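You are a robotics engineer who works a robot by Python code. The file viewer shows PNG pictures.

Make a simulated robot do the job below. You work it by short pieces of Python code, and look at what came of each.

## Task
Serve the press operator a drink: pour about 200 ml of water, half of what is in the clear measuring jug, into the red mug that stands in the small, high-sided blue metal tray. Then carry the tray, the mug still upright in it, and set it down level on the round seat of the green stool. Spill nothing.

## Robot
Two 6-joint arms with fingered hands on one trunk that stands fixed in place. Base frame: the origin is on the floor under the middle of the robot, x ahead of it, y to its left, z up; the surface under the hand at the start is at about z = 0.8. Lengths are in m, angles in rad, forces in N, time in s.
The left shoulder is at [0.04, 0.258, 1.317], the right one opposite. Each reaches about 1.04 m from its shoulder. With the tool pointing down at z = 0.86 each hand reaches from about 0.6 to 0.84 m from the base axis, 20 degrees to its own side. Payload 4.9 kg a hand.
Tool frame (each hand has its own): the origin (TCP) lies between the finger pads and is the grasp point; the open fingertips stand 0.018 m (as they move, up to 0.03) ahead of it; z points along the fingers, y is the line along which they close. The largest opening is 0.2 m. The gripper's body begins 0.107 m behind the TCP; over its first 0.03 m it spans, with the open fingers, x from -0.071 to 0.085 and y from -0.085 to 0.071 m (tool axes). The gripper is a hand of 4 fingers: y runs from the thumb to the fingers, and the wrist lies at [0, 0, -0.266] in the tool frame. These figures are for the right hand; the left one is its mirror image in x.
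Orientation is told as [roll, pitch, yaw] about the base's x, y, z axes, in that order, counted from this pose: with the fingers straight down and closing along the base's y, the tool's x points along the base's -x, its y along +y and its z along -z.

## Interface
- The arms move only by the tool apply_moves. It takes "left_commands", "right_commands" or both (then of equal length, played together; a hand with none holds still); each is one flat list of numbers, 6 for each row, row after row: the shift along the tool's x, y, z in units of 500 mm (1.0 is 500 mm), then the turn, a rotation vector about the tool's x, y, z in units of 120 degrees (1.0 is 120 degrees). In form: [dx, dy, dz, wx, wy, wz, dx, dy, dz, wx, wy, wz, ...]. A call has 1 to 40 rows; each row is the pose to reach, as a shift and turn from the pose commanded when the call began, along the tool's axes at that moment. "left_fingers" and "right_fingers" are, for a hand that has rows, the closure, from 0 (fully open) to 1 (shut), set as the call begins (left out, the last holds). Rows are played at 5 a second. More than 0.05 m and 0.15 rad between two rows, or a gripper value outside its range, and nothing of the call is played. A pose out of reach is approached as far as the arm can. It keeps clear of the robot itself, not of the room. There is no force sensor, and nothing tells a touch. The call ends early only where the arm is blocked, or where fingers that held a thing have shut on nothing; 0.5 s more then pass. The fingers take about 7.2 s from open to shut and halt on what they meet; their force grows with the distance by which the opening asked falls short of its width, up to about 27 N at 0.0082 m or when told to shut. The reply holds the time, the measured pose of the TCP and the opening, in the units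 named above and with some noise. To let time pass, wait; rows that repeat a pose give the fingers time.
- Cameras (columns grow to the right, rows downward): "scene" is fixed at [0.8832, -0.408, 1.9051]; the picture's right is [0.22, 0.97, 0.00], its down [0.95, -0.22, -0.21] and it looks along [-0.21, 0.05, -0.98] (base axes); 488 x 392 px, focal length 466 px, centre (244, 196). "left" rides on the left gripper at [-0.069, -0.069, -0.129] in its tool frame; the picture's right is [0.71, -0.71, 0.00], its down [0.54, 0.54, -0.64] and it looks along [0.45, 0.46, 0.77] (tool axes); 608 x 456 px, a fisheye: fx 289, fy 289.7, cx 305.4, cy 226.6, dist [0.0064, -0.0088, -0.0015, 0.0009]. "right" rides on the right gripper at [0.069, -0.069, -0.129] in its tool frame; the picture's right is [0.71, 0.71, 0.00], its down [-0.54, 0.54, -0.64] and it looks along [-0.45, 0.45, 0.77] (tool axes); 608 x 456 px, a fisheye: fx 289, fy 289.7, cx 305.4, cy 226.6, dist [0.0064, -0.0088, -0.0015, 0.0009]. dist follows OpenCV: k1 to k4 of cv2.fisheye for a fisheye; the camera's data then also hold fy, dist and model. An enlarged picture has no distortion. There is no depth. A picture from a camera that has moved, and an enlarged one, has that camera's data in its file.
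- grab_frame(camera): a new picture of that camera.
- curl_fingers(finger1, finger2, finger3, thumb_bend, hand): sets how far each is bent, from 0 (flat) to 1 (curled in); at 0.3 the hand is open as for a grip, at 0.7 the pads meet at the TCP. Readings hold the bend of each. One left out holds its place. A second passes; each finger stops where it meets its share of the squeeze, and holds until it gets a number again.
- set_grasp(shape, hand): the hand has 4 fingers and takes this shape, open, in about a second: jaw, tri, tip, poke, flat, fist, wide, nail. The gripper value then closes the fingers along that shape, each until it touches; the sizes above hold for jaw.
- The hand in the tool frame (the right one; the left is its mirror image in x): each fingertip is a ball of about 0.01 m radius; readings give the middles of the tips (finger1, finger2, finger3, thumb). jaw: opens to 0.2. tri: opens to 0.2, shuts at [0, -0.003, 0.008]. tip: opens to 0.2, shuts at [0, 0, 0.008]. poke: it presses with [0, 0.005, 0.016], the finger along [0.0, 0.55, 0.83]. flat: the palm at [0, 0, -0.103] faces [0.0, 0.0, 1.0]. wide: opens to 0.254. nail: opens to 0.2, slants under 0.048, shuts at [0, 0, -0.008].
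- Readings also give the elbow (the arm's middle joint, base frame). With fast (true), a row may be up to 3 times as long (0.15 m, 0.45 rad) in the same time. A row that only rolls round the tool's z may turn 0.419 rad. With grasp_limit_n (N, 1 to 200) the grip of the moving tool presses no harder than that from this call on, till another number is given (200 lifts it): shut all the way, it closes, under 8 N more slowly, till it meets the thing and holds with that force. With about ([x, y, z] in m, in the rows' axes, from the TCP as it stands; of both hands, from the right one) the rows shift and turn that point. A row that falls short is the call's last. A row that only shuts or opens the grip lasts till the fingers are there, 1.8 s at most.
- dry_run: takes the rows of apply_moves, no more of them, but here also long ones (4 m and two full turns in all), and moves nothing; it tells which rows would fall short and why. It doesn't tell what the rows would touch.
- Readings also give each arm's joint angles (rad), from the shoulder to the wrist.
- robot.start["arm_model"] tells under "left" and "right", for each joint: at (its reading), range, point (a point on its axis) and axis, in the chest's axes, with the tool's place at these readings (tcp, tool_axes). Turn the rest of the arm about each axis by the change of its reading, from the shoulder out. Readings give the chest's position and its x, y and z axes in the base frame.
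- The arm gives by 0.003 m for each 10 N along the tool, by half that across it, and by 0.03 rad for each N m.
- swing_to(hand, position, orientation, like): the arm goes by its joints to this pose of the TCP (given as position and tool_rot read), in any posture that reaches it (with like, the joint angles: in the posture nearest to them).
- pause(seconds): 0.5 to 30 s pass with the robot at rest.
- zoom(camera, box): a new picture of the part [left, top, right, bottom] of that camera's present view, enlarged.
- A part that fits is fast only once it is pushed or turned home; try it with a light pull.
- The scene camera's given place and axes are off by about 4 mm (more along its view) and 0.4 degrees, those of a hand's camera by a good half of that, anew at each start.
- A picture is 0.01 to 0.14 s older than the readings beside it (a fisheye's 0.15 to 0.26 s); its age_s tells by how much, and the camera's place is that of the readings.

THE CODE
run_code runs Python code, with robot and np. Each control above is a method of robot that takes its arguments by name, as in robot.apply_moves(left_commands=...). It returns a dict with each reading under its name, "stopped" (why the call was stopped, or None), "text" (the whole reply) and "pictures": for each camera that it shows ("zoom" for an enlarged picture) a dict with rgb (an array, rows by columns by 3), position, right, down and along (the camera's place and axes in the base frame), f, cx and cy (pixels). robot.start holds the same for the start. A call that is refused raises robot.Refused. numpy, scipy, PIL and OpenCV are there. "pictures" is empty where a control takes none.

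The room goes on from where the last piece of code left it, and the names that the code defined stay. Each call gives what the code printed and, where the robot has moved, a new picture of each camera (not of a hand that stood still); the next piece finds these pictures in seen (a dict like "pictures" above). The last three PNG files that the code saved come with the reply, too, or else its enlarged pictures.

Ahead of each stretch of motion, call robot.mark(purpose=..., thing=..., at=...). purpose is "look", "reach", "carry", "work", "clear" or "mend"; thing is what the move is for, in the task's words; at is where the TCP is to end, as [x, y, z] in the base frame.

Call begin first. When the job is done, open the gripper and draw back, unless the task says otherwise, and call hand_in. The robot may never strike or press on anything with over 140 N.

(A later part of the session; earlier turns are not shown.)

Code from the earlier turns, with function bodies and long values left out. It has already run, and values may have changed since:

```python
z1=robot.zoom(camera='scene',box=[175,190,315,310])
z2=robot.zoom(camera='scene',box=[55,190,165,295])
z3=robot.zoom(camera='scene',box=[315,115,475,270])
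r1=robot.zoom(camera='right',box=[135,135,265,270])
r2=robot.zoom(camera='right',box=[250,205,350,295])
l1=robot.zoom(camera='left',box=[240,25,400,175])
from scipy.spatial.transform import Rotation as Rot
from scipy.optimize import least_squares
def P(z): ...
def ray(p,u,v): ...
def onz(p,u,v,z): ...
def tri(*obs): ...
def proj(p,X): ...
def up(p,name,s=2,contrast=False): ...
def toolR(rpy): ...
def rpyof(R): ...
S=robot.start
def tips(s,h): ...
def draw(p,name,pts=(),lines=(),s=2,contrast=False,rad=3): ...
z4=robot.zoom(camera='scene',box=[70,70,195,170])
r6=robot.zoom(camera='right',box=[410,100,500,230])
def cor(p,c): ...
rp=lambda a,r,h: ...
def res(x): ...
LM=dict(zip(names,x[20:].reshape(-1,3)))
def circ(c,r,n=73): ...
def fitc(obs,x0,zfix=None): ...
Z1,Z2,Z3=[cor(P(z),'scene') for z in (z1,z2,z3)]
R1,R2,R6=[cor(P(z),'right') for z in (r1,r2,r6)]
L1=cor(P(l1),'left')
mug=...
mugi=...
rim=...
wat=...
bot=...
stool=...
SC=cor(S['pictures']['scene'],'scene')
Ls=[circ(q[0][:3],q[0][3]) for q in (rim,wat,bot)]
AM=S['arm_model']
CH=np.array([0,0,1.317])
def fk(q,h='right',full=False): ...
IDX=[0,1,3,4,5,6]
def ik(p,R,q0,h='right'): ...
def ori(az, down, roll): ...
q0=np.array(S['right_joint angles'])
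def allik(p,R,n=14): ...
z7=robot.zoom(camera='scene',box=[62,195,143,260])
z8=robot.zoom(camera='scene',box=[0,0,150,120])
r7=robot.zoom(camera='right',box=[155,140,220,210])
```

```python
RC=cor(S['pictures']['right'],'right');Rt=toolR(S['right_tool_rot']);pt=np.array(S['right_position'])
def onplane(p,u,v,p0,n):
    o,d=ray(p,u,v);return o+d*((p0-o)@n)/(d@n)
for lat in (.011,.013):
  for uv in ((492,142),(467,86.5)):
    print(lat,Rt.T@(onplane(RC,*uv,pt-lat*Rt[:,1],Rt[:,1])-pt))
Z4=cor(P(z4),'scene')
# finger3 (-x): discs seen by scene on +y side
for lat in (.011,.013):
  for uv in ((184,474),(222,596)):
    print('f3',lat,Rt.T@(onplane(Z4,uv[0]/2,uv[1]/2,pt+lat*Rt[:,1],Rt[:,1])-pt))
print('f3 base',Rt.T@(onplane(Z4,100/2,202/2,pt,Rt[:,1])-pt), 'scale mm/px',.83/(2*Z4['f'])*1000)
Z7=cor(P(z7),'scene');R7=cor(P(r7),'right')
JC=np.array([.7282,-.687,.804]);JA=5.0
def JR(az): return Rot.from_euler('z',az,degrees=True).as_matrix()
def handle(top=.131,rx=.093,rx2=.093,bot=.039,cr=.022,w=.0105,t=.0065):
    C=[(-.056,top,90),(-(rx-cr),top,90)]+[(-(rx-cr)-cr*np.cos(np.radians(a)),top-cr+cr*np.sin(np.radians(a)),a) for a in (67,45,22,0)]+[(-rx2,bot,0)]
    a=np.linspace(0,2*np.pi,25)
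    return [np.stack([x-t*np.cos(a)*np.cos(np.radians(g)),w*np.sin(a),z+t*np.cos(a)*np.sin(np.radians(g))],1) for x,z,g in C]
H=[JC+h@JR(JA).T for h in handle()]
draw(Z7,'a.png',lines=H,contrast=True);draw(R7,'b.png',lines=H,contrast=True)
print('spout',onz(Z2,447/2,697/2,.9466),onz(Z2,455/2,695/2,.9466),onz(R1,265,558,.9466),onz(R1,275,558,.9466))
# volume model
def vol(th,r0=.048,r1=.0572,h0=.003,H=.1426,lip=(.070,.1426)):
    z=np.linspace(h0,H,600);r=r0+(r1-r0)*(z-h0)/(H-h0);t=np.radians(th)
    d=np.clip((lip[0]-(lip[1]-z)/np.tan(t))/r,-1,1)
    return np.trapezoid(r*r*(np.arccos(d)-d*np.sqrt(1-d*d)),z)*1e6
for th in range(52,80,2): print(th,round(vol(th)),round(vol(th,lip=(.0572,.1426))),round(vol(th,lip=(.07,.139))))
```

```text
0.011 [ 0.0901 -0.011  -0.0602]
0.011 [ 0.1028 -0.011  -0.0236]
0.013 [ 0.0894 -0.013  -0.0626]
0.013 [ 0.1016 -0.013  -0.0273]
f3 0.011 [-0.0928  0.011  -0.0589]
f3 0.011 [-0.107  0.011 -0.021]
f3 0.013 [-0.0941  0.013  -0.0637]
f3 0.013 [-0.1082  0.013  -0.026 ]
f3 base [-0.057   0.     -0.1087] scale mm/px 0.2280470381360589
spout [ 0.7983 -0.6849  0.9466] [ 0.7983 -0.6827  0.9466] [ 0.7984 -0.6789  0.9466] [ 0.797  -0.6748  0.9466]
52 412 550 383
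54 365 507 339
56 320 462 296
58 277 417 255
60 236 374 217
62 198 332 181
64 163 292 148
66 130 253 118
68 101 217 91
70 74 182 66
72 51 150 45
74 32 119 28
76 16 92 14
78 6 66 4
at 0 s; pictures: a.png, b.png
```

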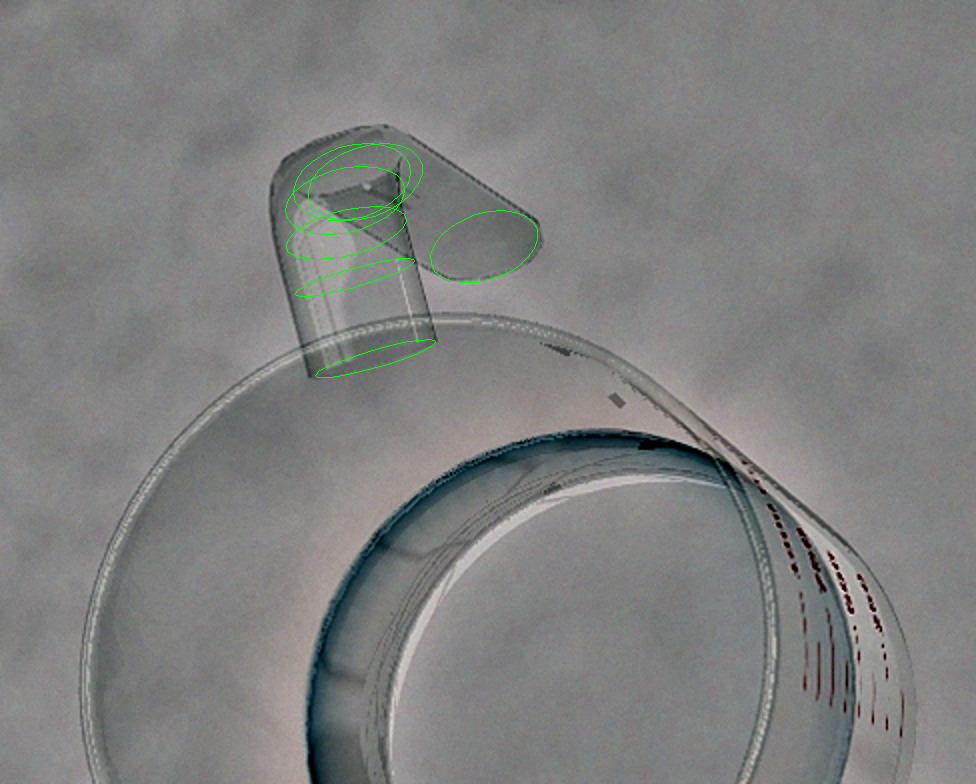

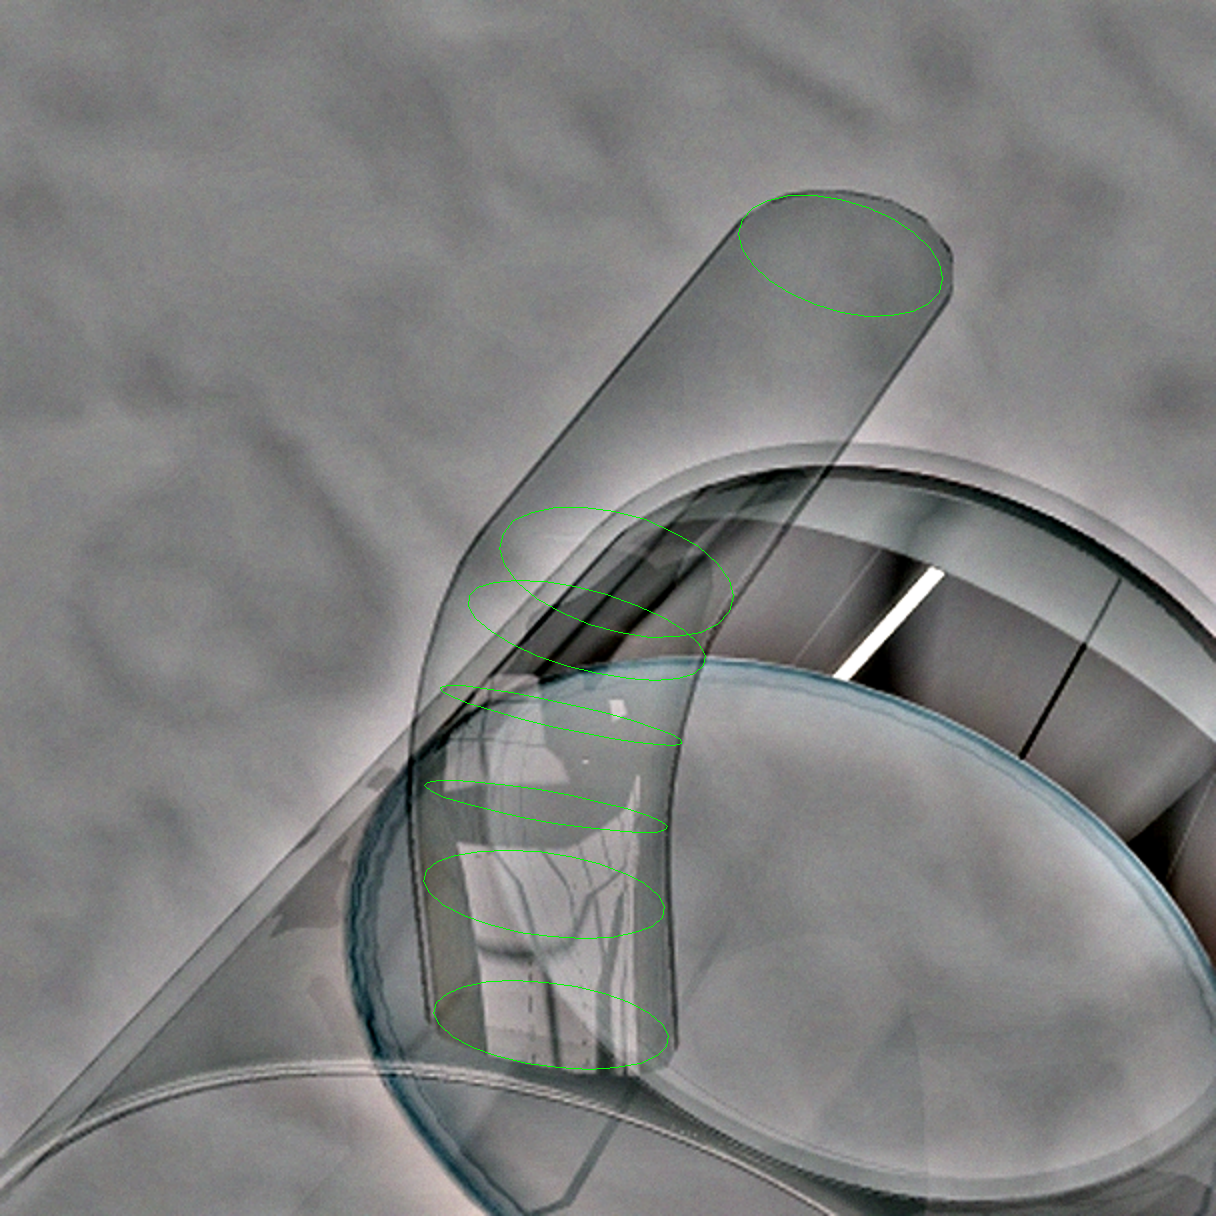

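```python
TZ=.019
def Rz(a): return Rot.from_euler('z',a,degrees=True).as_matrix()
def Ry(a): return Rot.from_euler('y',a,degrees=True).as_matrix()
Rg=ori(-40,73,0);pg=JC+[0,0,.095]-TZ*Rg[:,2]
q,e=ik(pg,Rg,q0);print('grasp',pg,q,e)
Rj=JR(JA);T_R=Rj.T@Rg;T_p=Rj.T@(pg-JC);LIP=np.array([.070,0,.1426]);MUG=mug[0][:3]
def pourpose(az,th,lip):
    R=Rz(az)@Ry(th);o=np.array(lip)-R@LIP;return o+R@T_p,R@T_R
for az in (75,85,95,105):
    qq=q
    for th in (0,30,50,62,72):
        lip=MUG+Rz(az)@[-.012,0,0]+[0,0,.025]
        qq,e=ik(*pourpose(az,th,lip),qq);print(az,th,qq,round(e,4))
# stool edge by radial gradient
from scipy.ndimage import map_coordinates,gaussian_filter
def edgepts(p,c,r,angs,w=.012):
    g=gaussian_filter(p['rgb'][:,:,1].astype(float)-.5*p['rgb'][:,:,2],.8);out=[]
    for a in np.radians(angs):
        rr=np.linspace(r-w,r+w,121);X=np.array(c)+rr[:,None]*[np.cos(a),np.sin(a),0];uv=proj(p,X)
        v=map_coordinates(g,[uv[:,1]-.5,uv[:,0]-.5],order=3);i=np.argmin(np.gradient(v));out.append(tuple(uv[i]))
    return out
sc=stool[0];obs=[(Z3,1,edgepts(Z3,sc[:3],sc[3],np.arange(-180,60,5))),(L1,1,edgepts(L1,sc[:3],sc[3],np.arange(0,360,5))),(R6,1,edgepts(R6,sc[:3],sc[3],np.arange(-130,0,5)))]
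st2=fitc(obs,sc);print(st2,fitc(obs[:2],sc),fitc(obs[1:],sc),fitc(obs[::2],sc))
print([np.round(np.std([np.linalg.norm(onz(p,u,v,st2[0][2])[:2]-st2[0][:2])-st2[0][3] for u,v in L]),4) for p,s,L in obs])
for p,n in ((Z3,'a'),(L1,'b'),(R6,'c')): draw(p,n+'.png',lines=[circ(st2[0][:3],st2[0][3])],s=1)
```

```text
grasp [ 0.7239 -0.6834  0.9172] [-1.1519  2.5008  0.      1.0422 -0.6408  0.6523  1.8207] 0.035792216638125575
75 0 [-1.1519  2.5656  0.      1.127   0.0041  0.6663  0.1849] 0.0643
75 30 [-0.9996  2.5656  0.      1.3261 -0.8509  0.5115  0.8717] 0.1184
75 50 [-0.897   2.5656  0.      1.5094 -1.6176  0.5966  1.4178] 0.1711
75 62 [-0.8603  2.5656  0.      1.6064 -1.9838  0.7264  1.5962] 0.2049
75 72 [-0.8462  2.5656  0.      1.6792 -2.2456  0.8657  1.6682] 0.2334
85 0 [-1.1519  2.5656  0.      1.1031  0.0093  0.7138 -0.0039] 0.0799
85 30 [-1.0222  2.5656  0.      1.2918 -0.743   0.4592  0.6283] 0.1148
85 50 [-0.914   2.5656  0.      1.502  -1.7238  0.5088  1.4051] 0.1587
85 62 [-0.8787  2.5656  0.      1.6084 -2.1552  0.6623  1.6391] 0.1876
85 72 [-0.8677  2.5656  0.      1.6851 -2.4309  0.8265  1.7164] 0.2121
95 0 [-1.1519  2.5656  0.      1.0827  0.0127  0.7585 -0.1897] 0.0975
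95 30 [-1.0462  2.5656  0.      1.2542 -0.585   0.4192  0.3341] 0.1127
95 50 [-0.9339  2.5656  0.      1.486  -1.8243  0.4177  1.3964] 0.1466
95 62 [-0.9     2.5656  0.      1.5998 -2.3249  0.5985  1.6906] 0.1701
95 72 [-0.8917  2.5656  0.      1.6792 -2.605   0.7868  1.7659] 0.1904
105 0 [-1.1519  2.5656  0.      1.0657  0.0143  0.7999 -0.3727] 0.1158
105 30 [-1.0708  2.5656  0.      1.2148 -0.3844  0.399  -0.0074] 0.1122
105 50 [-0.9558  2.5656  0.      1.4626 -1.9246  0.3218  1.3973] 0.1352
105 62 [-0.9232  2.5656  0.      1.582  -2.5003  0.5329  1.7575] 0.1529
105 72 [-0.9171  2.5656  0.      1.6637 -2.7738  0.7442  1.8218] 0.169
(array([0.6523, 0.1383, 0.4541, 0.1588]), np.float64(0.0011)) (array([0.6519, 0.139 , 0.4519, 0.1591]), np.float64(0.0008)) (array([0.6524, 0.1385, 0.454 , 0.1588]), np.float64(0.0007)) (array([0.6523, 0.1377, 0.4549, 0.1587]), np.float64(0.0008))
[np.float64(0.0004), np.float64(0.0003), np.float64(0.0003)]
at 0 s; pictures: a.png, b.png, c.png
```

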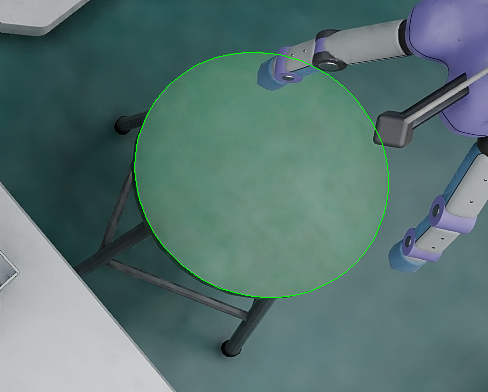

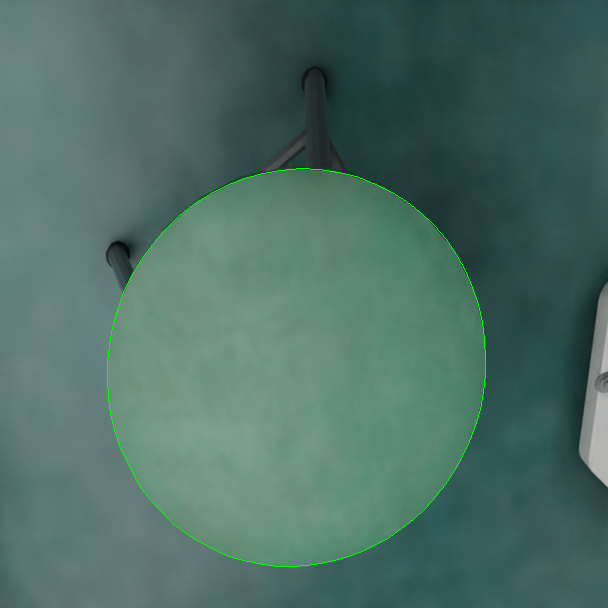

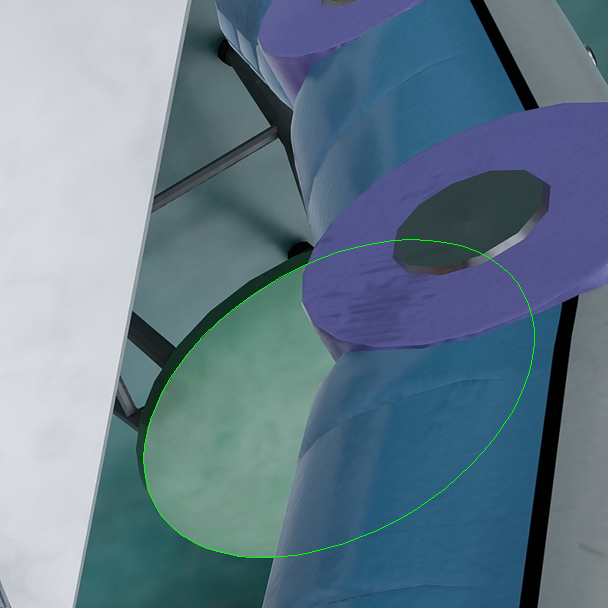

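```python
STOOL=st2[0][:3]
for qq in allik(pg,Rg): print('grasp',qq)
qg,e=ik(pg,Rg,[.8,.6,0,.6,-2,1.5,2]);print(qg,e)
for d in (.04,.08,.1,.12): print(d,ik(pg-d*Rg[:,2],Rg,qg))
for az in (75,85,95,105):
    qq=qg
    for th in (0,30,50,62,72):
        lip=MUG+Rz(az)@[-.012,0,0]+[0,0,.025]
        if th<40: lip=lip+Rz(az)@[-.06,0,.06]
        qq,e=ik(*pourpose(az,th,lip),qq);print(az,th,qq,round(e,4),fk(qq,full=True)[2][3])
TC=(LM['B']+LM['D'])/2;TC[2]=.804;TA=np.degrees(np.arctan2(*(LM['A']-LM['D'])[1::-1]))-90;print(TC,TA)
def traypose(c,az,tilt=25,e=.012,h=.032,roll=0):
    R=ori(az,90-tilt,roll);return np.array(c)+Rz(az)@[-e,0,h]-TZ*R[:,2],R
for tilt in (20,25,30):
    for qq in allik(*traypose(TC,TA,tilt)): print('tray',tilt,qq)
    for off in (.05,.06,.07,.08,.09):
        print(tilt,off,ik(*traypose(STOOL-Rz(33)@[off,0,0],33,tilt),[.5,-.35,0,.2,-2,.5,2]))
```

```text
grasp [ 0.8973  0.5754  0.      0.7359  0.7894 -1.708  -0.7704]
[ 0.5658  0.7732  0.      1.0544 -2.8623  1.5527  1.4157] 0.08225491159209714
0.04 (array([ 0.5256,  0.8294,  0.    ,  1.1844, -2.8623,  1.6496,  1.4503]), np.float64(0.08212330014723475))
0.08 (array([ 0.5036,  0.8838,  0.    ,  1.2898, -2.8623,  1.738 ,  1.477 ]), np.float64(0.08167688574552494))
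0.1 (array([ 0.4982,  0.9102,  0.    ,  1.3354, -2.8623,  1.78  ,  1.4875]), np.float64(0.08146504985387089))
0.12 (array([ 0.496 ,  0.936 ,  0.    ,  1.377 , -2.8623,  1.821 ,  1.4961]), np.float64(0.0813251360998053))
75 0 [ 0.7696  0.6523  0.      0.9245 -2.8623  1.7753  0.136 ] 0.0603 [ 0.2699 -0.4847  1.1268]
75 30 [ 0.4512  0.8361  0.      1.4138 -2.8623  1.6855  0.272 ] 0.1631 [ 0.1786 -0.5351  1.1062]
75 50 [ 0.2658  0.8801  0.      1.6051 -2.8623  1.5417  0.3308] 0.2541 [ 0.1341 -0.5458  1.0962]
75 62 [ 0.0999  1.0931  0.      1.8111 -2.8623  1.5167  0.4605] 0.2965 [ 0.0897 -0.5895  1.1496]
75 72 [-0.8462  2.5656  0.      1.6792 -2.2457  0.8657  1.6682] 0.2334 [ 0.2961 -0.4613  1.4999]
85 0 [ 0.8989  0.6155  0.      0.7184 -2.8623  1.7232 -0.1003] 0.0715 [ 0.2989 -0.4736  1.153 ]
85 30 [ 0.5471  0.7629  0.      1.2799 -2.8623  1.6071  0.0448] 0.157 [ 0.2083 -0.516   1.1037]
85 50 [ 0.3446  0.7861  0.      1.4909 -2.8623  1.4313  0.1028] 0.2349 [ 0.1599 -0.5222  1.0799]
85 62 [ 0.229   0.9052  0.      1.6421 -2.8623  1.3786  0.1466] 0.275 [ 0.1242 -0.5517  1.1   ]
85 72 [ 0.0274  1.1848  0.      1.8694 -2.8623  1.3583  0.3723] 0.3073 [ 0.0766 -0.6038  1.1775]
95 0 [ 1.0471  0.578   0.      0.4787 -2.8623  1.6366 -0.3229] 0.0857 [ 0.327  -0.462   1.1891]
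95 30 [ 0.6577  0.6897  0.      1.1239 -2.8623  1.5294 -0.1819] 0.1497 [ 0.2419 -0.4956  1.1092]
95 50 [ 0.4259  0.6998  0.      1.3742 -2.8623  1.329  -0.112 ] 0.2125 [ 0.1878 -0.4985  1.0706]
95 62 [ 0.3426  0.7559  0.      1.4784 -2.8623  1.2287 -0.1176] 0.248 [ 0.1621 -0.5141  1.0723]
95 72 [ 0.2969  0.784   0.      1.524  -2.8623  1.1245 -0.1534] 0.2777 [ 0.1487 -0.5216  1.0739]
105 0 [ 1.1698  0.5463  0.      0.2814 -2.8623  1.543  -0.5107] 0.1024 [ 0.3463 -0.452   1.2227]
105 30 [ 0.7872  0.6185  0.      0.9358 -2.8623  1.4484 -0.4072] 0.1413 [ 0.2785 -0.4745  1.1256]
105 50 [ 0.5014  0.6279  0.      1.2683 -2.8623  1.2454 -0.307 ] 0.1876 [ 0.2139 -0.4774  1.0679]
105 62 [ 0.4252  0.6555  0.      1.3572 -2.8623  1.1074 -0.3196] 0.2169 [ 0.1919 -0.4856  1.0611]
105 72 [ 0.3902  0.6518  0.      1.3774 -2.8623  0.9549 -0.3656] 0.2414 [ 0.1832 -0.4845  1.0551]
[ 0.8096 -0.4594  0.804 ] 28.91426985848615
tray 20 [ 0.9041  0.3669  0.      0.6544  0.956  -1.61   -1.9102]
20 0.05 (array([ 0.6402, -0.3076,  0.    ,  0.0349, -2.8623,  0.3332,  0.6923]), np.float64(0.07323676619604615))
20 0.06 (array([ 0.6336, -0.3044,  0.    ,  0.0349, -2.8623,  0.333 ,  0.6896]), np.float64(0.07045722450825812))
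20 0.07 (array([ 0.6268, -0.3011,  0.    ,  0.0349, -2.8623,  0.3327,  0.6868]), np.float64(0.06819126864850229))
20 0.08 (array([ 0.6199, -0.2978,  0.    ,  0.0349, -2.8623,  0.3323,  0.6841]), np.float64(0.06647703902496524))
20 0.09 (array([ 0.613 , -0.2944,  0.    ,  0.0349, -2.8623,  0.3317,  0.6814]), np.float64(0.06534311989864512))
tray 25 [ 0.8181  0.3989  0.      0.7636  1.047  -1.5679 -1.9305]
25 0.05 (array([ 0.6255, -0.3176,  0.    ,  0.0349, -2.8623,  0.2589,  0.7159]), np.float64(0.053582747631707214))
25 0.06 (array([ 0.6184, -0.3146,  0.    ,  0.0349, -2.8623,  0.2571,  0.7139]), np.float64(0.05077265308015662))
25 0.07 (array([ 0.6112, -0.3115,  0.    ,  0.0349, -2.8623,  0.2552,  0.7119]), np.float64(0.04868162358216808))
25 0.08 (array([ 0.6039, -0.3084,  0.    ,  0.0349, -2.8623,  0.253 ,  0.71  ]), np.float64(0.047384190824989784))
25 0.09 (array([ 0.5965, -0.3052,  0.    ,  0.0349, -2.8623,  0.2507,  0.7082]), np.float64(0.046924930565226966))
tray 30 [ 0.7447  0.4296  0.      0.8418  1.1294 -1.5036 -1.9674]
30 0.05 (array([ 0.6086, -0.3279,  0.    ,  0.0349, -2.8623,  0.1779,  0.7443]), np.float64(0.03464750492149233))
30 0.06 (array([ 0.601 , -0.325 ,  0.    ,  0.0349, -2.8623,  0.1742,  0.7432]), np.float64(0.03164483590451131))
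30 0.07 (array([ 0.5933, -0.3222,  0.    ,  0.0349, -2.8623,  0.1701,  0.7423]), np.float64(0.029784694333365447))
30 0.08 (array([ 0.5854, -0.3193,  0.    ,  0.0349, -2.8623,  0.1657,  0.7415]), np.float64(0.02925029538705371))
30 0.09 (array([ 0.5774, -0.3164,  0.    ,  0.0349, -2.8623,  0.161 ,  0.7408]), np.float64(0.030077219387148076))
at 0 s; pictures: none, as the robot has not moved
```

```python
qg,e=ik(pg,Rg,[.9,.57,0,.73,.8,-1.7,-.77]);print(qg,e)
for d in (.04,.08,.1,.12): print(d,ik(pg-d*Rg[:,2],Rg,qg))
for az in (75,85,95,105):
    qq=qg
    for th in (0,30,50,62,72):
        lip=MUG+Rz(az)@[-.012,0,0]+[0,0,.025]
        if th<40: lip=lip+Rz(az)@[-.06,0,.06]
        qq,e=ik(*pourpose(az,th,lip),qq);print(az,th,qq,round(e,4),fk(qq,full=True)[2][3])
for tilt in (20,25,30):
    for off in (.05,.06,.07,.08,.09):
        print(tilt,off,ik(*traypose(STOOL-Rz(33)@[off,0,0],33,tilt),[.5,-.35,0,.2,1,-.5,-2]))
qp,_=ik(pg-.12*Rg[:,2],Rg,qg)
for s in np.linspace(0,1,11):
    p,R=fk(q0+(qp-q0)*s);print(round(s,1),p,R[:,2])
```

```text
[ 0.8973  0.5754  0.      0.7359  0.7894 -1.708  -0.7704] 4.616617851473269e-13
0.04 (array([ 0.861 ,  0.6009,  0.    ,  0.8838,  0.8901, -1.8627, -0.6694]), np.float64(6.777041806938184e-11))
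0.08 (array([ 0.8492,  0.6237,  0.    ,  0.9952,  0.9849, -2.0045, -0.5739]), np.float64(3.722187986334345e-14))
0.1 (array([ 0.8501,  0.6338,  0.    ,  1.0415,  1.0321, -2.0736, -0.5263]), np.float64(1.0826514074066942e-12))
0.12 (array([ 0.8549,  0.643 ,  0.    ,  1.0827,  1.0796, -2.1426, -0.4782]), np.float64(1.5889680918685703e-11))
75 0 [ 1.0534  0.5309  0.      0.5998  1.09   -1.8635 -1.9248] 0.0 [ 0.3359 -0.4471  1.1863]
75 30 [ 1.0065  0.3688  0.      0.8364  0.5707 -2.0222 -1.7888] 0.0 [ 0.3516 -0.3927  1.1586]
75 50 [ 1.0046  0.1378  0.      0.6998  0.0127 -1.9048 -1.7285] 0.0 [ 0.3695 -0.3094  1.1464]
75 62 [ 1.0552  0.0673  0.      0.5535 -0.2542 -1.8743 -1.6792] 0.0 [ 0.3801 -0.2832  1.1619]
75 72 [ 1.2221  0.0185  0.      0.17   -0.4967 -1.7936 -1.5417] 0.0 [ 0.4019 -0.265   1.2203]
85 0 [ 1.3135  0.5027  0.      0.1698  0.8974 -1.6499 -2.2989] 0.0139 [ 0.3646 -0.4379  1.2655]
85 30 [ 1.0731  0.3707  0.      0.7161  0.5193 -1.8698 -2.0415] 0.0 [ 0.3613 -0.3933  1.1797]
85 50 [ 0.9366  0.1558  0.      0.8204  0.0242 -1.8158 -1.9419] 0.0 [ 0.3564 -0.316   1.125 ]
85 62 [ 0.9269  0.0817  0.      0.7864 -0.2536 -1.7827 -1.9156] 0.0 [ 0.3571 -0.2886  1.1199]
85 72 [ 0.9312  0.0279  0.      0.7134 -0.4831 -1.7539 -1.8681] 0.0 [ 0.3589 -0.2686  1.1206]
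95 0 [ 1.3173  0.492   0.      0.1698  0.8987 -1.6373 -2.4618] 0.0406 [ 0.3666 -0.4344  1.2663]
95 30 [ 1.1689  0.3668  0.      0.5447  0.4649 -1.7046 -2.2965] 0.0 [ 0.3734 -0.392   1.2109]
95 50 [ 0.8856  0.1779  0.      0.9078  0.0573 -1.7214 -2.1502] 0.0 [ 0.3451 -0.3242  1.1099]
95 62 [ 0.8384  0.1036  0.      0.9415 -0.2277 -1.6694 -2.1352] 0.0 [ 0.3379 -0.2967  1.0932]
95 72 [ 0.8082  0.0466  0.      0.9299 -0.4751 -1.6159 -2.1043] 0.0 [ 0.3322 -0.2755  1.0832]
105 0 [ 1.3223  0.4754  0.      0.1698  0.8926 -1.6291 -2.616 ] 0.066 [ 0.3697 -0.4289  1.2672]
105 30 [ 1.3767  0.3567  0.      0.1699  0.3421 -1.4291 -2.5896] 0.0018 [ 0.3894 -0.3884  1.2817]
105 50 [ 0.8476  0.2036  0.      0.9698  0.1134 -1.6291 -2.3552] 0.0 [ 0.3357 -0.3336  1.0997]
105 62 [ 0.7707  0.1333  0.      1.0553 -0.1686 -1.5556 -2.3449] 0.0 [ 0.3212 -0.3077  1.0745]
105 72 [ 0.7172  0.076   0.      1.0835 -0.4244 -1.4754 -2.3212] 0.0 [ 0.3093 -0.2865  1.0581]
20 0.05 (array([ 0.6009, -0.3945,  0.    ,  0.1699, -0.2508, -0.556 , -1.5121]), np.float64(0.02598933116808326))
20 0.06 (array([ 0.5944, -0.3917,  0.    ,  0.1699, -0.2525, -0.5565, -1.5123]), np.float64(0.01935442570314994))
20 0.07 (array([ 0.5878, -0.3887,  0.    ,  0.1699, -0.2543, -0.5569, -1.5126]), np.float64(0.01276597738715163))
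20 0.08 (array([ 0.5811, -0.3858,  0.    ,  0.1699, -0.2562, -0.5571, -1.513 ]), np.float64(0.006224866852147028))
20 0.09 (array([ 0.6044, -0.3818,  0.    ,  0.1157, -0.2761, -0.5289, -1.4964]), np.float64(4.946600569069002e-10))
25 0.05 (array([ 0.5767, -0.3838,  0.    ,  0.1699, -0.2654, -0.4409, -1.5641]), np.float64(0.017689055268354802))
25 0.06 (array([ 0.5696, -0.3806,  0.    ,  0.1699, -0.2672, -0.4389, -1.5657]), np.float64(0.011074707592571937))
25 0.07 (array([ 0.5624, -0.3773,  0.    ,  0.1699, -0.2691, -0.4366, -1.5674]), np.float64(0.004510828043060699))
25 0.08 (array([ 0.6294, -0.3723,  0.    ,  0.0349, -0.3371, -0.3626, -1.5082]), np.float64(0.0002986707264203302))
25 0.09 (array([ 0.6218, -0.3689,  0.    ,  0.0349, -0.34  , -0.3596, -1.5094]), np.float64(0.006757055200302639))
30 0.05 (array([ 0.5503, -0.3718,  0.    ,  0.1699, -0.2622, -0.318 , -1.6372]), np.float64(0.011601480127282444))
30 0.06 (array([ 0.5424, -0.3682,  0.    ,  0.1699, -0.2627, -0.3128, -1.6417]), np.float64(0.005062813506502045))
30 0.07 (array([ 0.6015, -0.3629,  0.    ,  0.0479, -0.3491, -0.2428, -1.5666]), np.float64(4.747912451040041e-10))
30 0.08 (array([ 0.6003, -0.359 ,  0.    ,  0.0349, -0.3634, -0.2298, -1.5591]), np.float64(0.0061025398847963895))
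30 0.09 (array([ 0.5918, -0.355 ,  0.    ,  0.0349, -0.3661, -0.2231, -1.5626]), np.float64(0.01246112189150102))
0.0 [ 0.4921 -0.56    1.1393] [-0.      0.0011 -1.    ]
0.1 [ 0.5881 -0.5381  1.1819] [ 0.409   0.2499 -0.8777]
0.2 [ 0.6696 -0.549   1.2697] [ 0.758   0.3585 -0.545 ]
0.3 [ 0.7155 -0.6086  1.3701] [ 0.9572  0.2595 -0.128 ]
0.4 [ 0.7213 -0.7097  1.4388] [ 0.9797 -0.0261  0.1988]
0.5 [ 0.7006 -0.8219  1.4424] [ 0.8701 -0.3908  0.3002]
0.6 [ 0.6762 -0.9052  1.3763] [ 0.7103 -0.6885  0.1464]
0.7 [ 0.6655 -0.9278  1.266 ] [ 0.5661 -0.8043 -0.1806]
0.8 [ 0.6715 -0.8811  1.152 ] [ 0.4541 -0.7082 -0.5407]
0.9 [ 0.6856 -0.7817  1.0691] [ 0.3492 -0.4635 -0.8144]
1.0 [ 0.6971 -0.6609  1.0319] [ 0.224  -0.1879 -0.9563]
at 0 s; pictures: none, as the robot has not moved
```

```python
ppre=pg+np.array([0,0,.125])+Rz(-40)@[-.012,0,0]
qp,e=ik(ppre,Rg,qg);print(ppre,rpyof(Rg),qp,e)
robot.mark(purpose='reach',thing='clear measuring jug',at=pg.tolist())
try:
    r=robot.swing_to(hand='right',position=ppre.tolist(),orientation=rpyof(Rg).tolist(),like=qp.tolist());print(r['text'])
except robot.Refused as ex: print('refused',ex)
```

```text
[ 0.7148 -0.6757  1.0422] [-0.     -0.2967 -0.6981] [ 0.9617  0.6189  0.      0.9409  0.9819 -2.08   -0.5705] 4.959617726522835e-15
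t: 8.0
left_position: [0.737, 0.0279, 1.096]
left_tool_rot: [0.001, 0.0, -0.453]
left_gripper_width: 0.2002
left_shape: jaw
left_bend: [0.3, 0.3, 0.3, 0.3]
left_fingertips: [[-0.1095, 0.0004, 0.0079], [0.0001, 0.1103, 0.0077], [0.1104, 0.0003, 0.0081], [-0.0006, -0.1103, 0.008]]
left_joint angles: [1.196, -0.349, 0.0, 0.806, 1.023, -2.714, 2.546]
left_elbow: [0.3796, 0.134, 1.2212]
right_position: [0.7146, -0.6748, 1.0439]
right_tool_rot: [0.005, -0.296, -0.702]
right_gripper_width: 0.1996
right_shape: jaw
right_bend: [0.3, 0.3, 0.3, 0.3]
right_fingertips: [[0.1097, 0.0002, 0.0082], [-0.0003, 0.1086, 0.0087], [-0.1094, -0.0006, 0.0076], [0.0003, -0.1099, 0.0077]]
right_joint angles: [0.965, 0.62, 0.0, 0.937, 0.984, -2.082, -0.567]
right_elbow: [0.3083, -0.4741, 1.1721]
chest position: [-0.0001, 0.0014, 1.3163]
chest axes: [[1.0, 0.0, 0.0], [0.0, 1.0, -0.0001], [0.0, 0.0001, 1.0]]
at 8 s; pictures: scene, right
```

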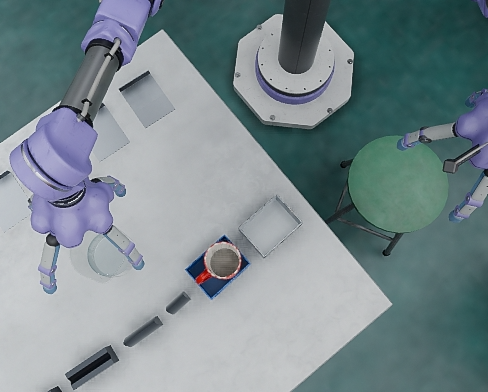

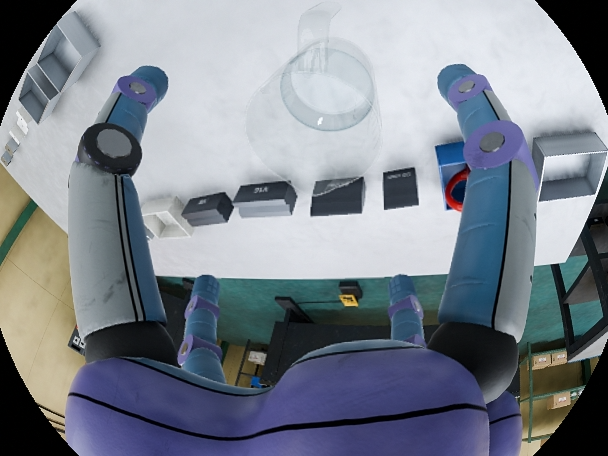

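```python
r8=robot.zoom(camera='right',box=[210,0,420,210]);R8=cor(P(r8),'right')
H=[JC+h@JR(JA).T for h in handle(.132,.096,.093,.038,.022,.0113)]
draw(R8,'a.png',pts=[JC+JR(JA)@LIP],lines=H+Ls,contrast=True)
up(P(r8),'b.png',2)
```

```text
at 8 s; pictures: a.png, b.png
```

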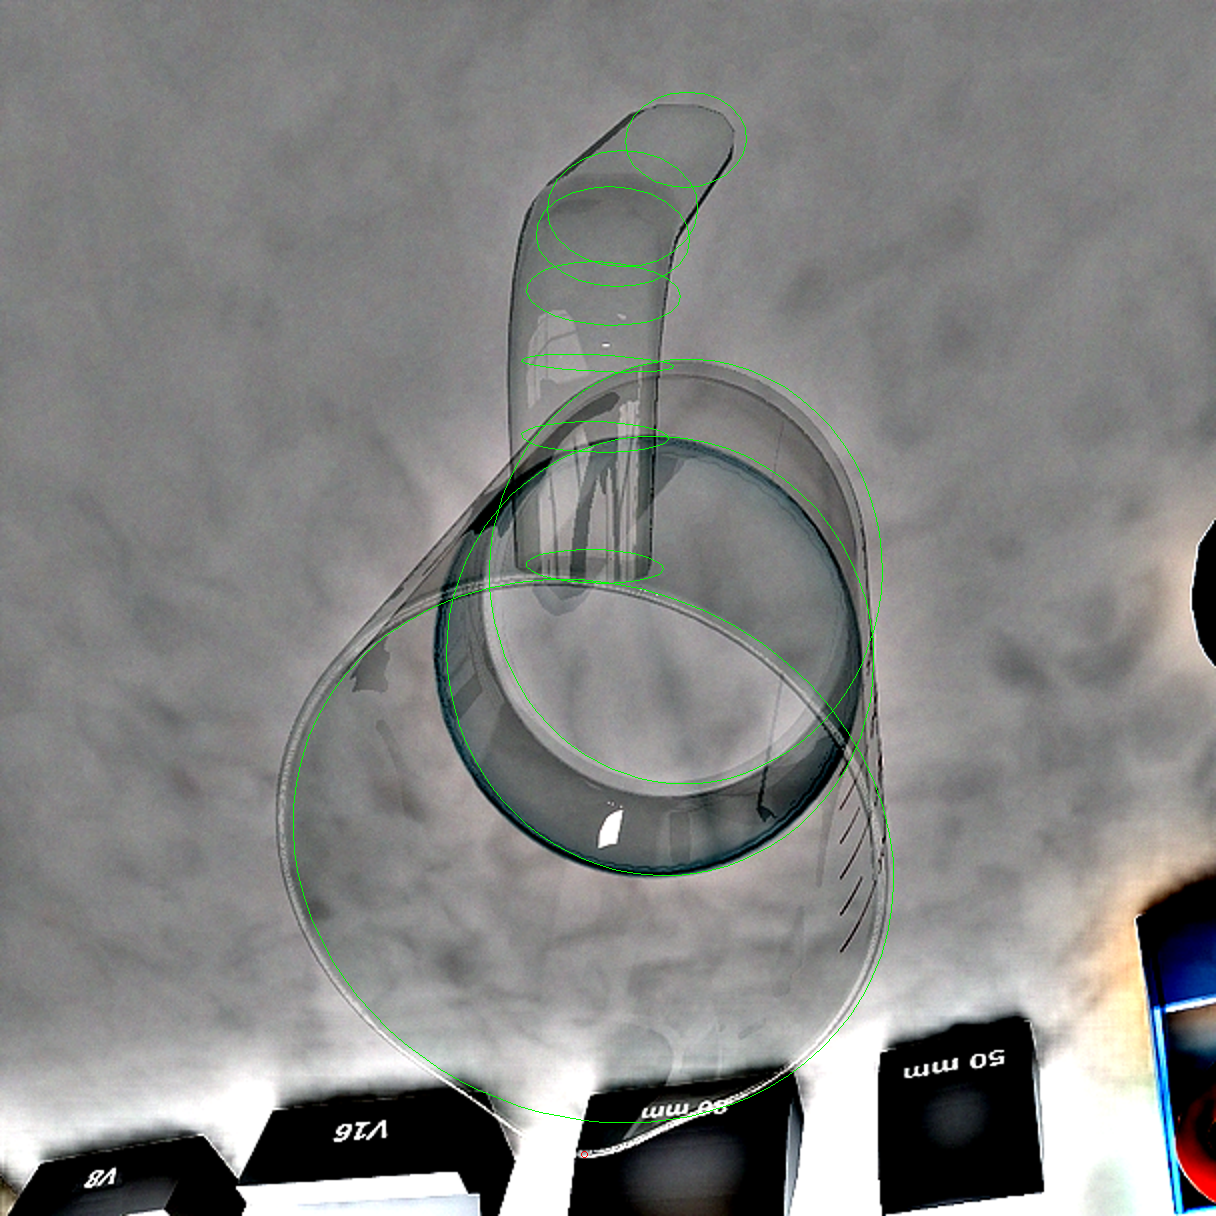

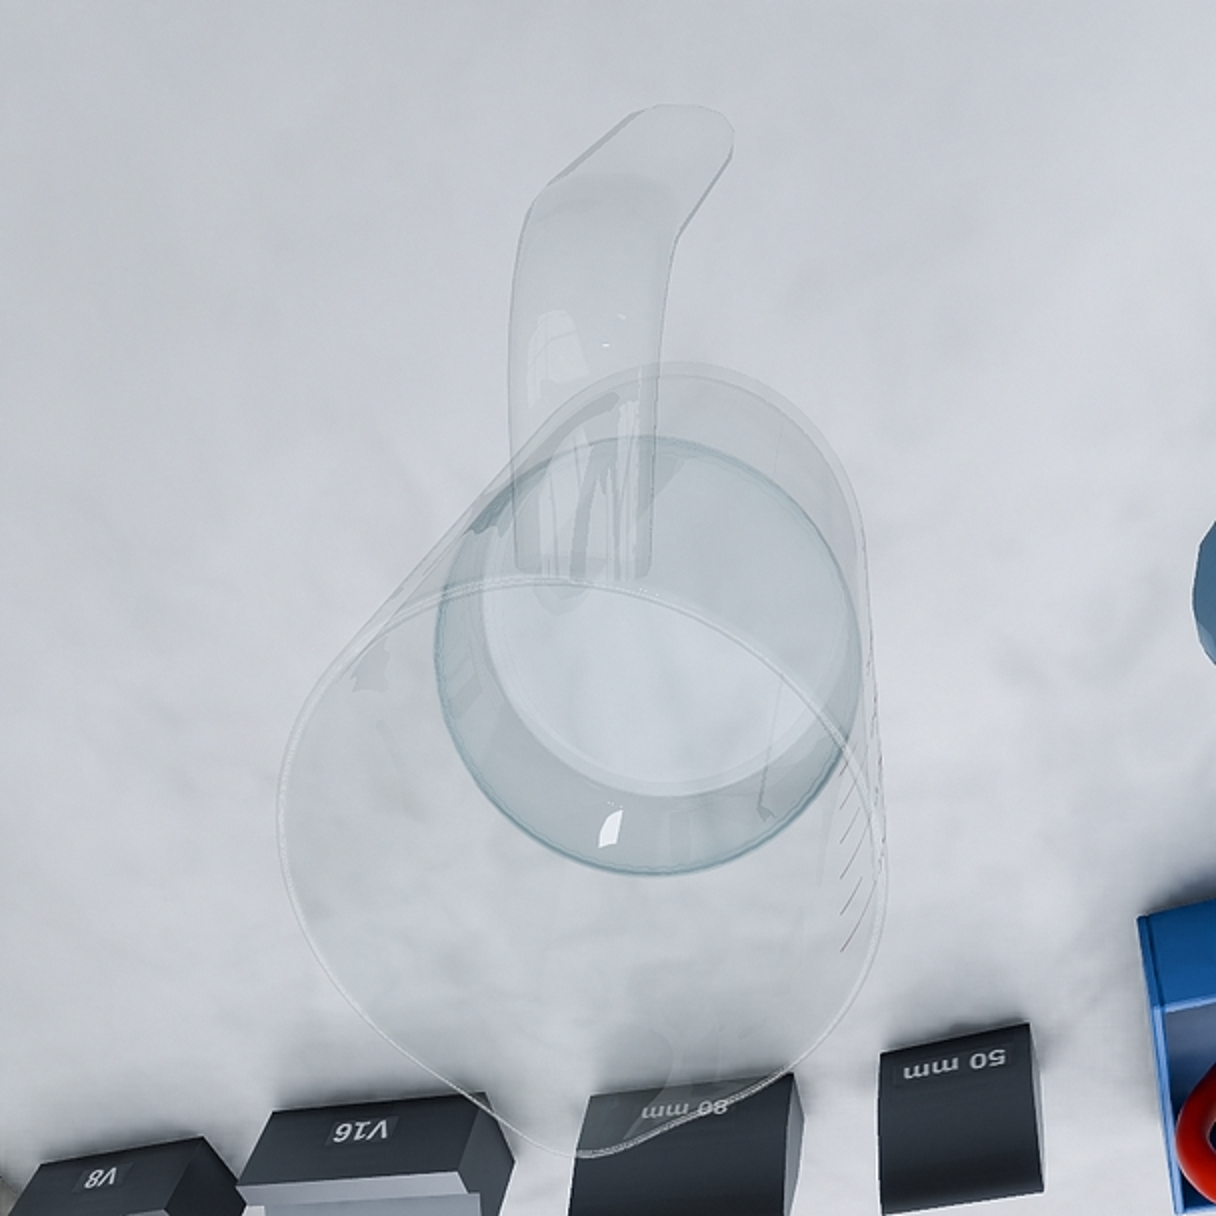

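```python
JC=np.array([.7283,-.6883,.804]);pg=JC+[0,0,.095]-TZ*Rg[:,2]
cmd=[ppre.copy(),Rg.copy()]
def rows(poses):
    p0,R0=cmd;return np.concatenate([np.r_[R0.T@(p-p0)/.5,Rot.from_matrix(R0.T@R).as_rotvec()/np.radians(120)] for p,R in poses]).tolist()
def mj(s): s=np.clip(s,0,1);return s**3*(10-15*s+6*s*s)
def ss(s): s=np.clip(s,0,1);return s*s*(3-2*s)
def slerp(A,B,s): return A@Rot.from_rotvec(s*Rot.from_matrix(A.T@B).as_rotvec()).as_matrix()
def line(p,R,n,f=mj): return [(cmd[0]+(p-cmd[0])*f(i/n),slerp(cmd[1],R,f(i/n))) for i in range(1,n+1)]
def rep(r):
    global last;last=r
    R=toolR(r['right_tool_rot'])
    print('t',r['t'],'stopped',r['stopped'],'pos',r['right_position'],'err',np.array(r['right_position'])-cmd[0],'roterr',Rot.from_matrix(R@cmd[1].T).as_rotvec())
    print(' w',r['right_gripper_width'],r['right_bend'],r['right_fingertips'],'q',r['right_joint angles'])
    extra=[l for l in r['text'].split('\n') if not l.startswith(('left_','right_','chest','t:'))]
    if extra: print(extra)
def go(poses,**k):
    r=robot.apply_moves(right_commands=rows(poses),**k);cmd[:]=[poses[-1][0].copy(),poses[-1][1].copy()];rep(r);return r
r=go(line(pg,Rg,10),right_fingers=.25)
```

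```text
t 10.4 stopped None pos [0.7241, -0.6839, 0.917] err [ 0.0001  0.0008 -0.0002] roterr [ 0.0041 -0.0025 -0.0024]
 w 0.147 [0.4, 0.4, 0.4, 0.42] [[0.0847, 0.0004, 0.01], [0.0, 0.0846, 0.009], [-0.0853, -0.0003, 0.0088], [0.0003, -0.0856, 0.0079]] q [0.904, 0.576, 0.0, 0.724, 0.787, -1.703, -0.773]
["right joints allow a turn about the tool's z of: [3.665, -2.094]"]
at 10 s; pictures: scene, right
```

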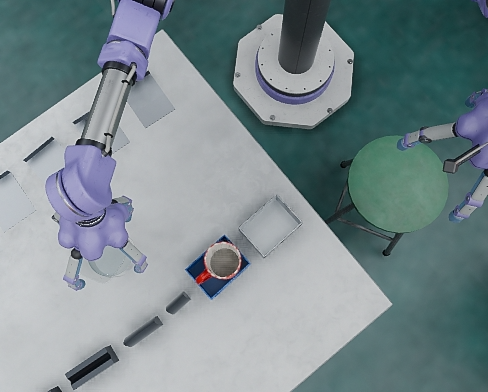

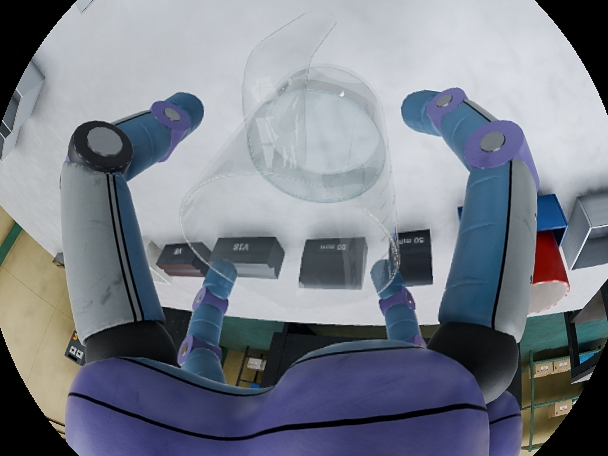

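```python
TZ=.008
pg=JC+[0,0,.090]-TZ*Rg[:,2]
r=go(line(pg,Rg,3,ss)+[(pg,Rg)]*8,right_fingers=1.0)
```

```text
t 13.2 stopped None pos [0.7263, -0.6862, 0.9014] err [-0.0002  0.0006 -0.0003] roterr [ 0.0066  0.0019 -0.0057]
 w 0.1112 [0.49, 0.5, 0.47, 0.47] [[0.063, -0.0034, 0.0076], [-0.0005, 0.0591, 0.0074], [-0.0678, -0.0021, 0.0073], [0.0009, -0.0671, 0.0082]] q [0.925, 0.565, 0.0, 0.653, 0.75, -1.642, -0.813]
["right joints allow a turn about the tool's z of: [3.665, -2.094]"]
at 13 s; pictures: scene, right
```

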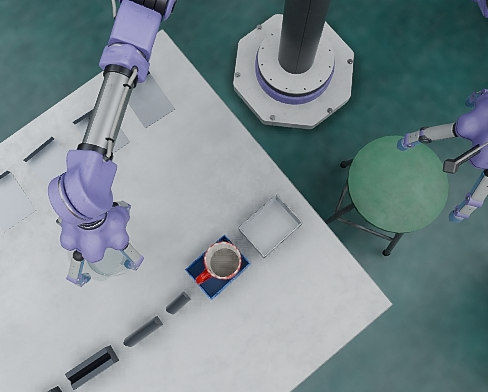

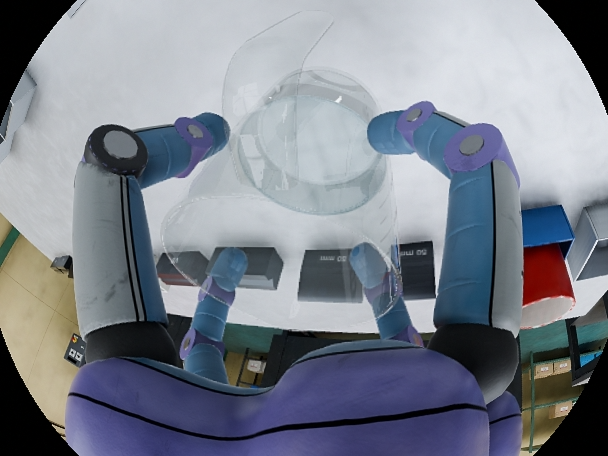

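```python
def jugmodel():
    a=np.linspace(-np.pi,np.pi,121);rr=.0584+.0116*np.exp(-(a/.33)**2)
    return [np.stack([rr*np.cos(a),rr*np.sin(a),0*a+.1426],1),circ([0,0,.003],.0505)]+handle(.132,.096,.092,.038,.022,.0113)
r9=robot.zoom(camera='right',box=[135,5,455,325]);R9=cor(P(r9),'right')
draw(R9,'a.png',pts=[JC+JR(JA)@LIP],lines=[JC+h@JR(JA).T for h in jugmodel()],contrast=True)
z9=robot.zoom(camera='scene',box=[55,200,165,295]);Z9=cor(P(z9),'scene')
draw(Z9,'b.png',pts=[JC+JR(JA)@LIP],lines=[JC+h@JR(JA).T for h in jugmodel()],contrast=True)
```

```text
at 13 s; pictures: a.png, b.png
```

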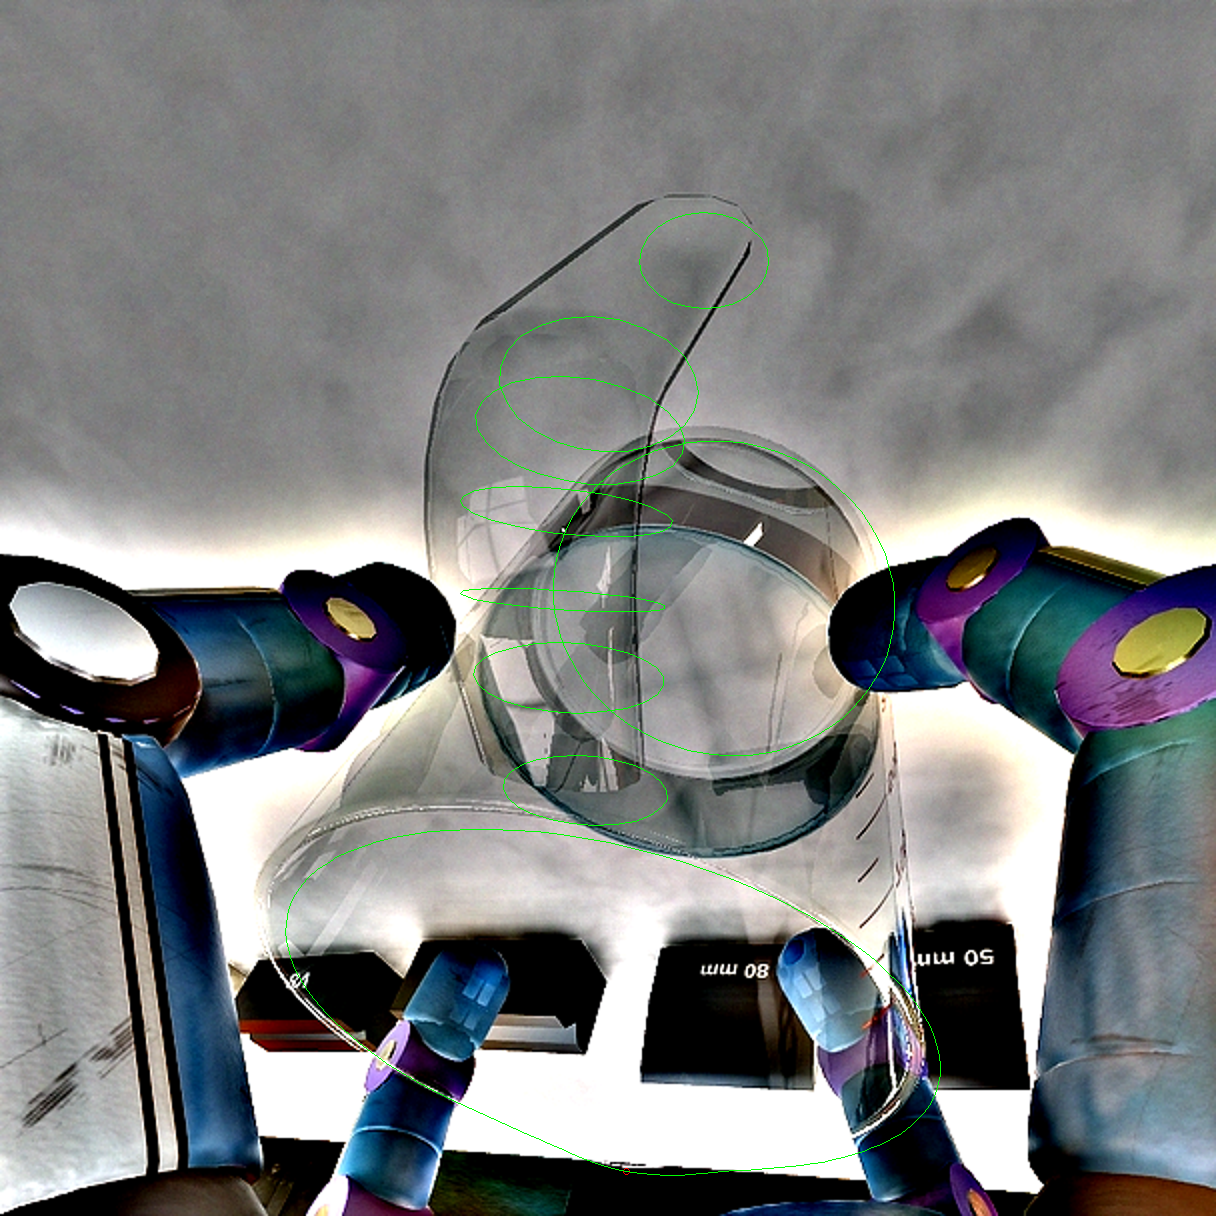

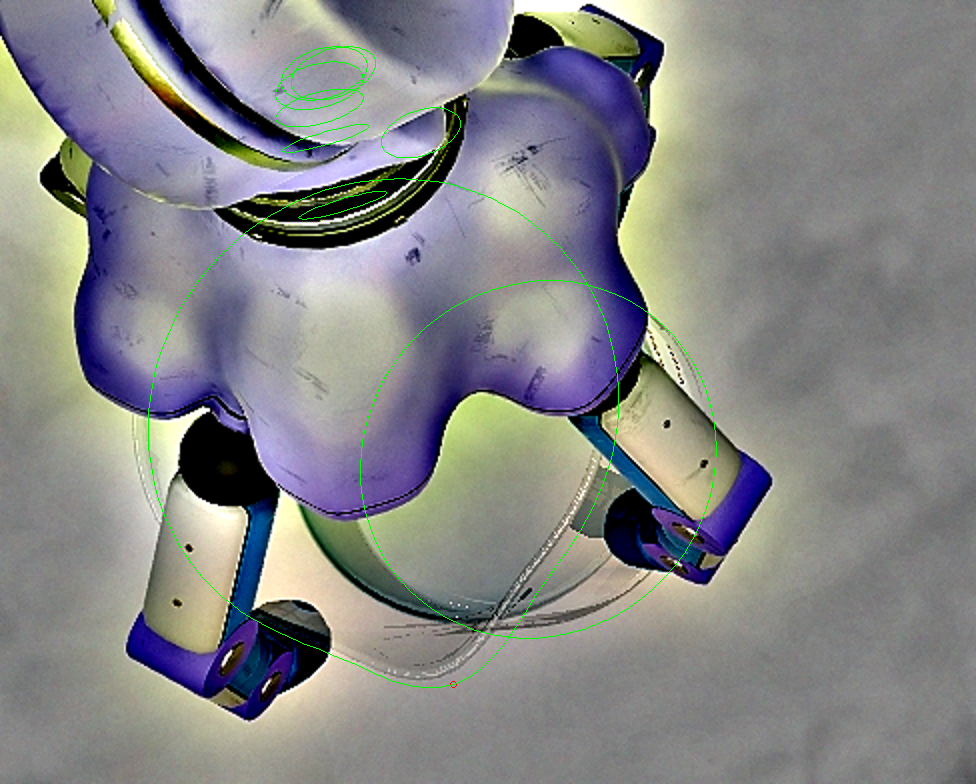

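```python
JC0=JC.copy();JC=JC0+[-.003,-.0028,0]
T_R=JR(JA).T@Rg;T_p=JR(JA).T@(pg-JC)
PAZ=85
lip0=MUG+Rz(PAZ)@[-.012,0,0]+[0,0,.028]
robot.mark(purpose='carry',thing='clear measuring jug',at=pourpose(PAZ,42,lip0)[0].tolist())
r=go(line(pg+[0,0,.045],Rg,8))
r10=robot.zoom(camera='right',box=[135,5,455,325]);R10=cor(P(r10),'right')
z10=robot.zoom(camera='scene',box=[50,200,160,295]);Z10=cor(P(z10),'scene')
def jugnow():
    R=cmd[1]@T_R.T;return cmd[0]-R@T_p,R
o,R=jugnow()
for p,n in((R10,'a'),(Z10,'b')): draw(p,n+'.png',pts=[o+R@LIP],lines=[o+h@R.T for h in jugmodel()],contrast=True)
```

```text
t 15.8 stopped None pos [0.7273, -0.6871, 0.9456] err [ 0.0008 -0.0003 -0.0011] roterr [ 0.006  -0.0003 -0.0034]
 w 0.1111 [0.49, 0.5, 0.47, 0.47] [[0.0628, -0.0023, 0.0085], [-0.0005, 0.0591, 0.0074], [-0.0678, -0.0021, 0.0073], [0.0009, -0.0671, 0.0082]] q [0.934, 0.585, 0.0, 0.749, 0.815, -1.773, -0.747]
["right joints allow a turn about the tool's z of: [3.665, -2.269]"]
at 16 s; pictures: scene, right, a.png, b.png
```

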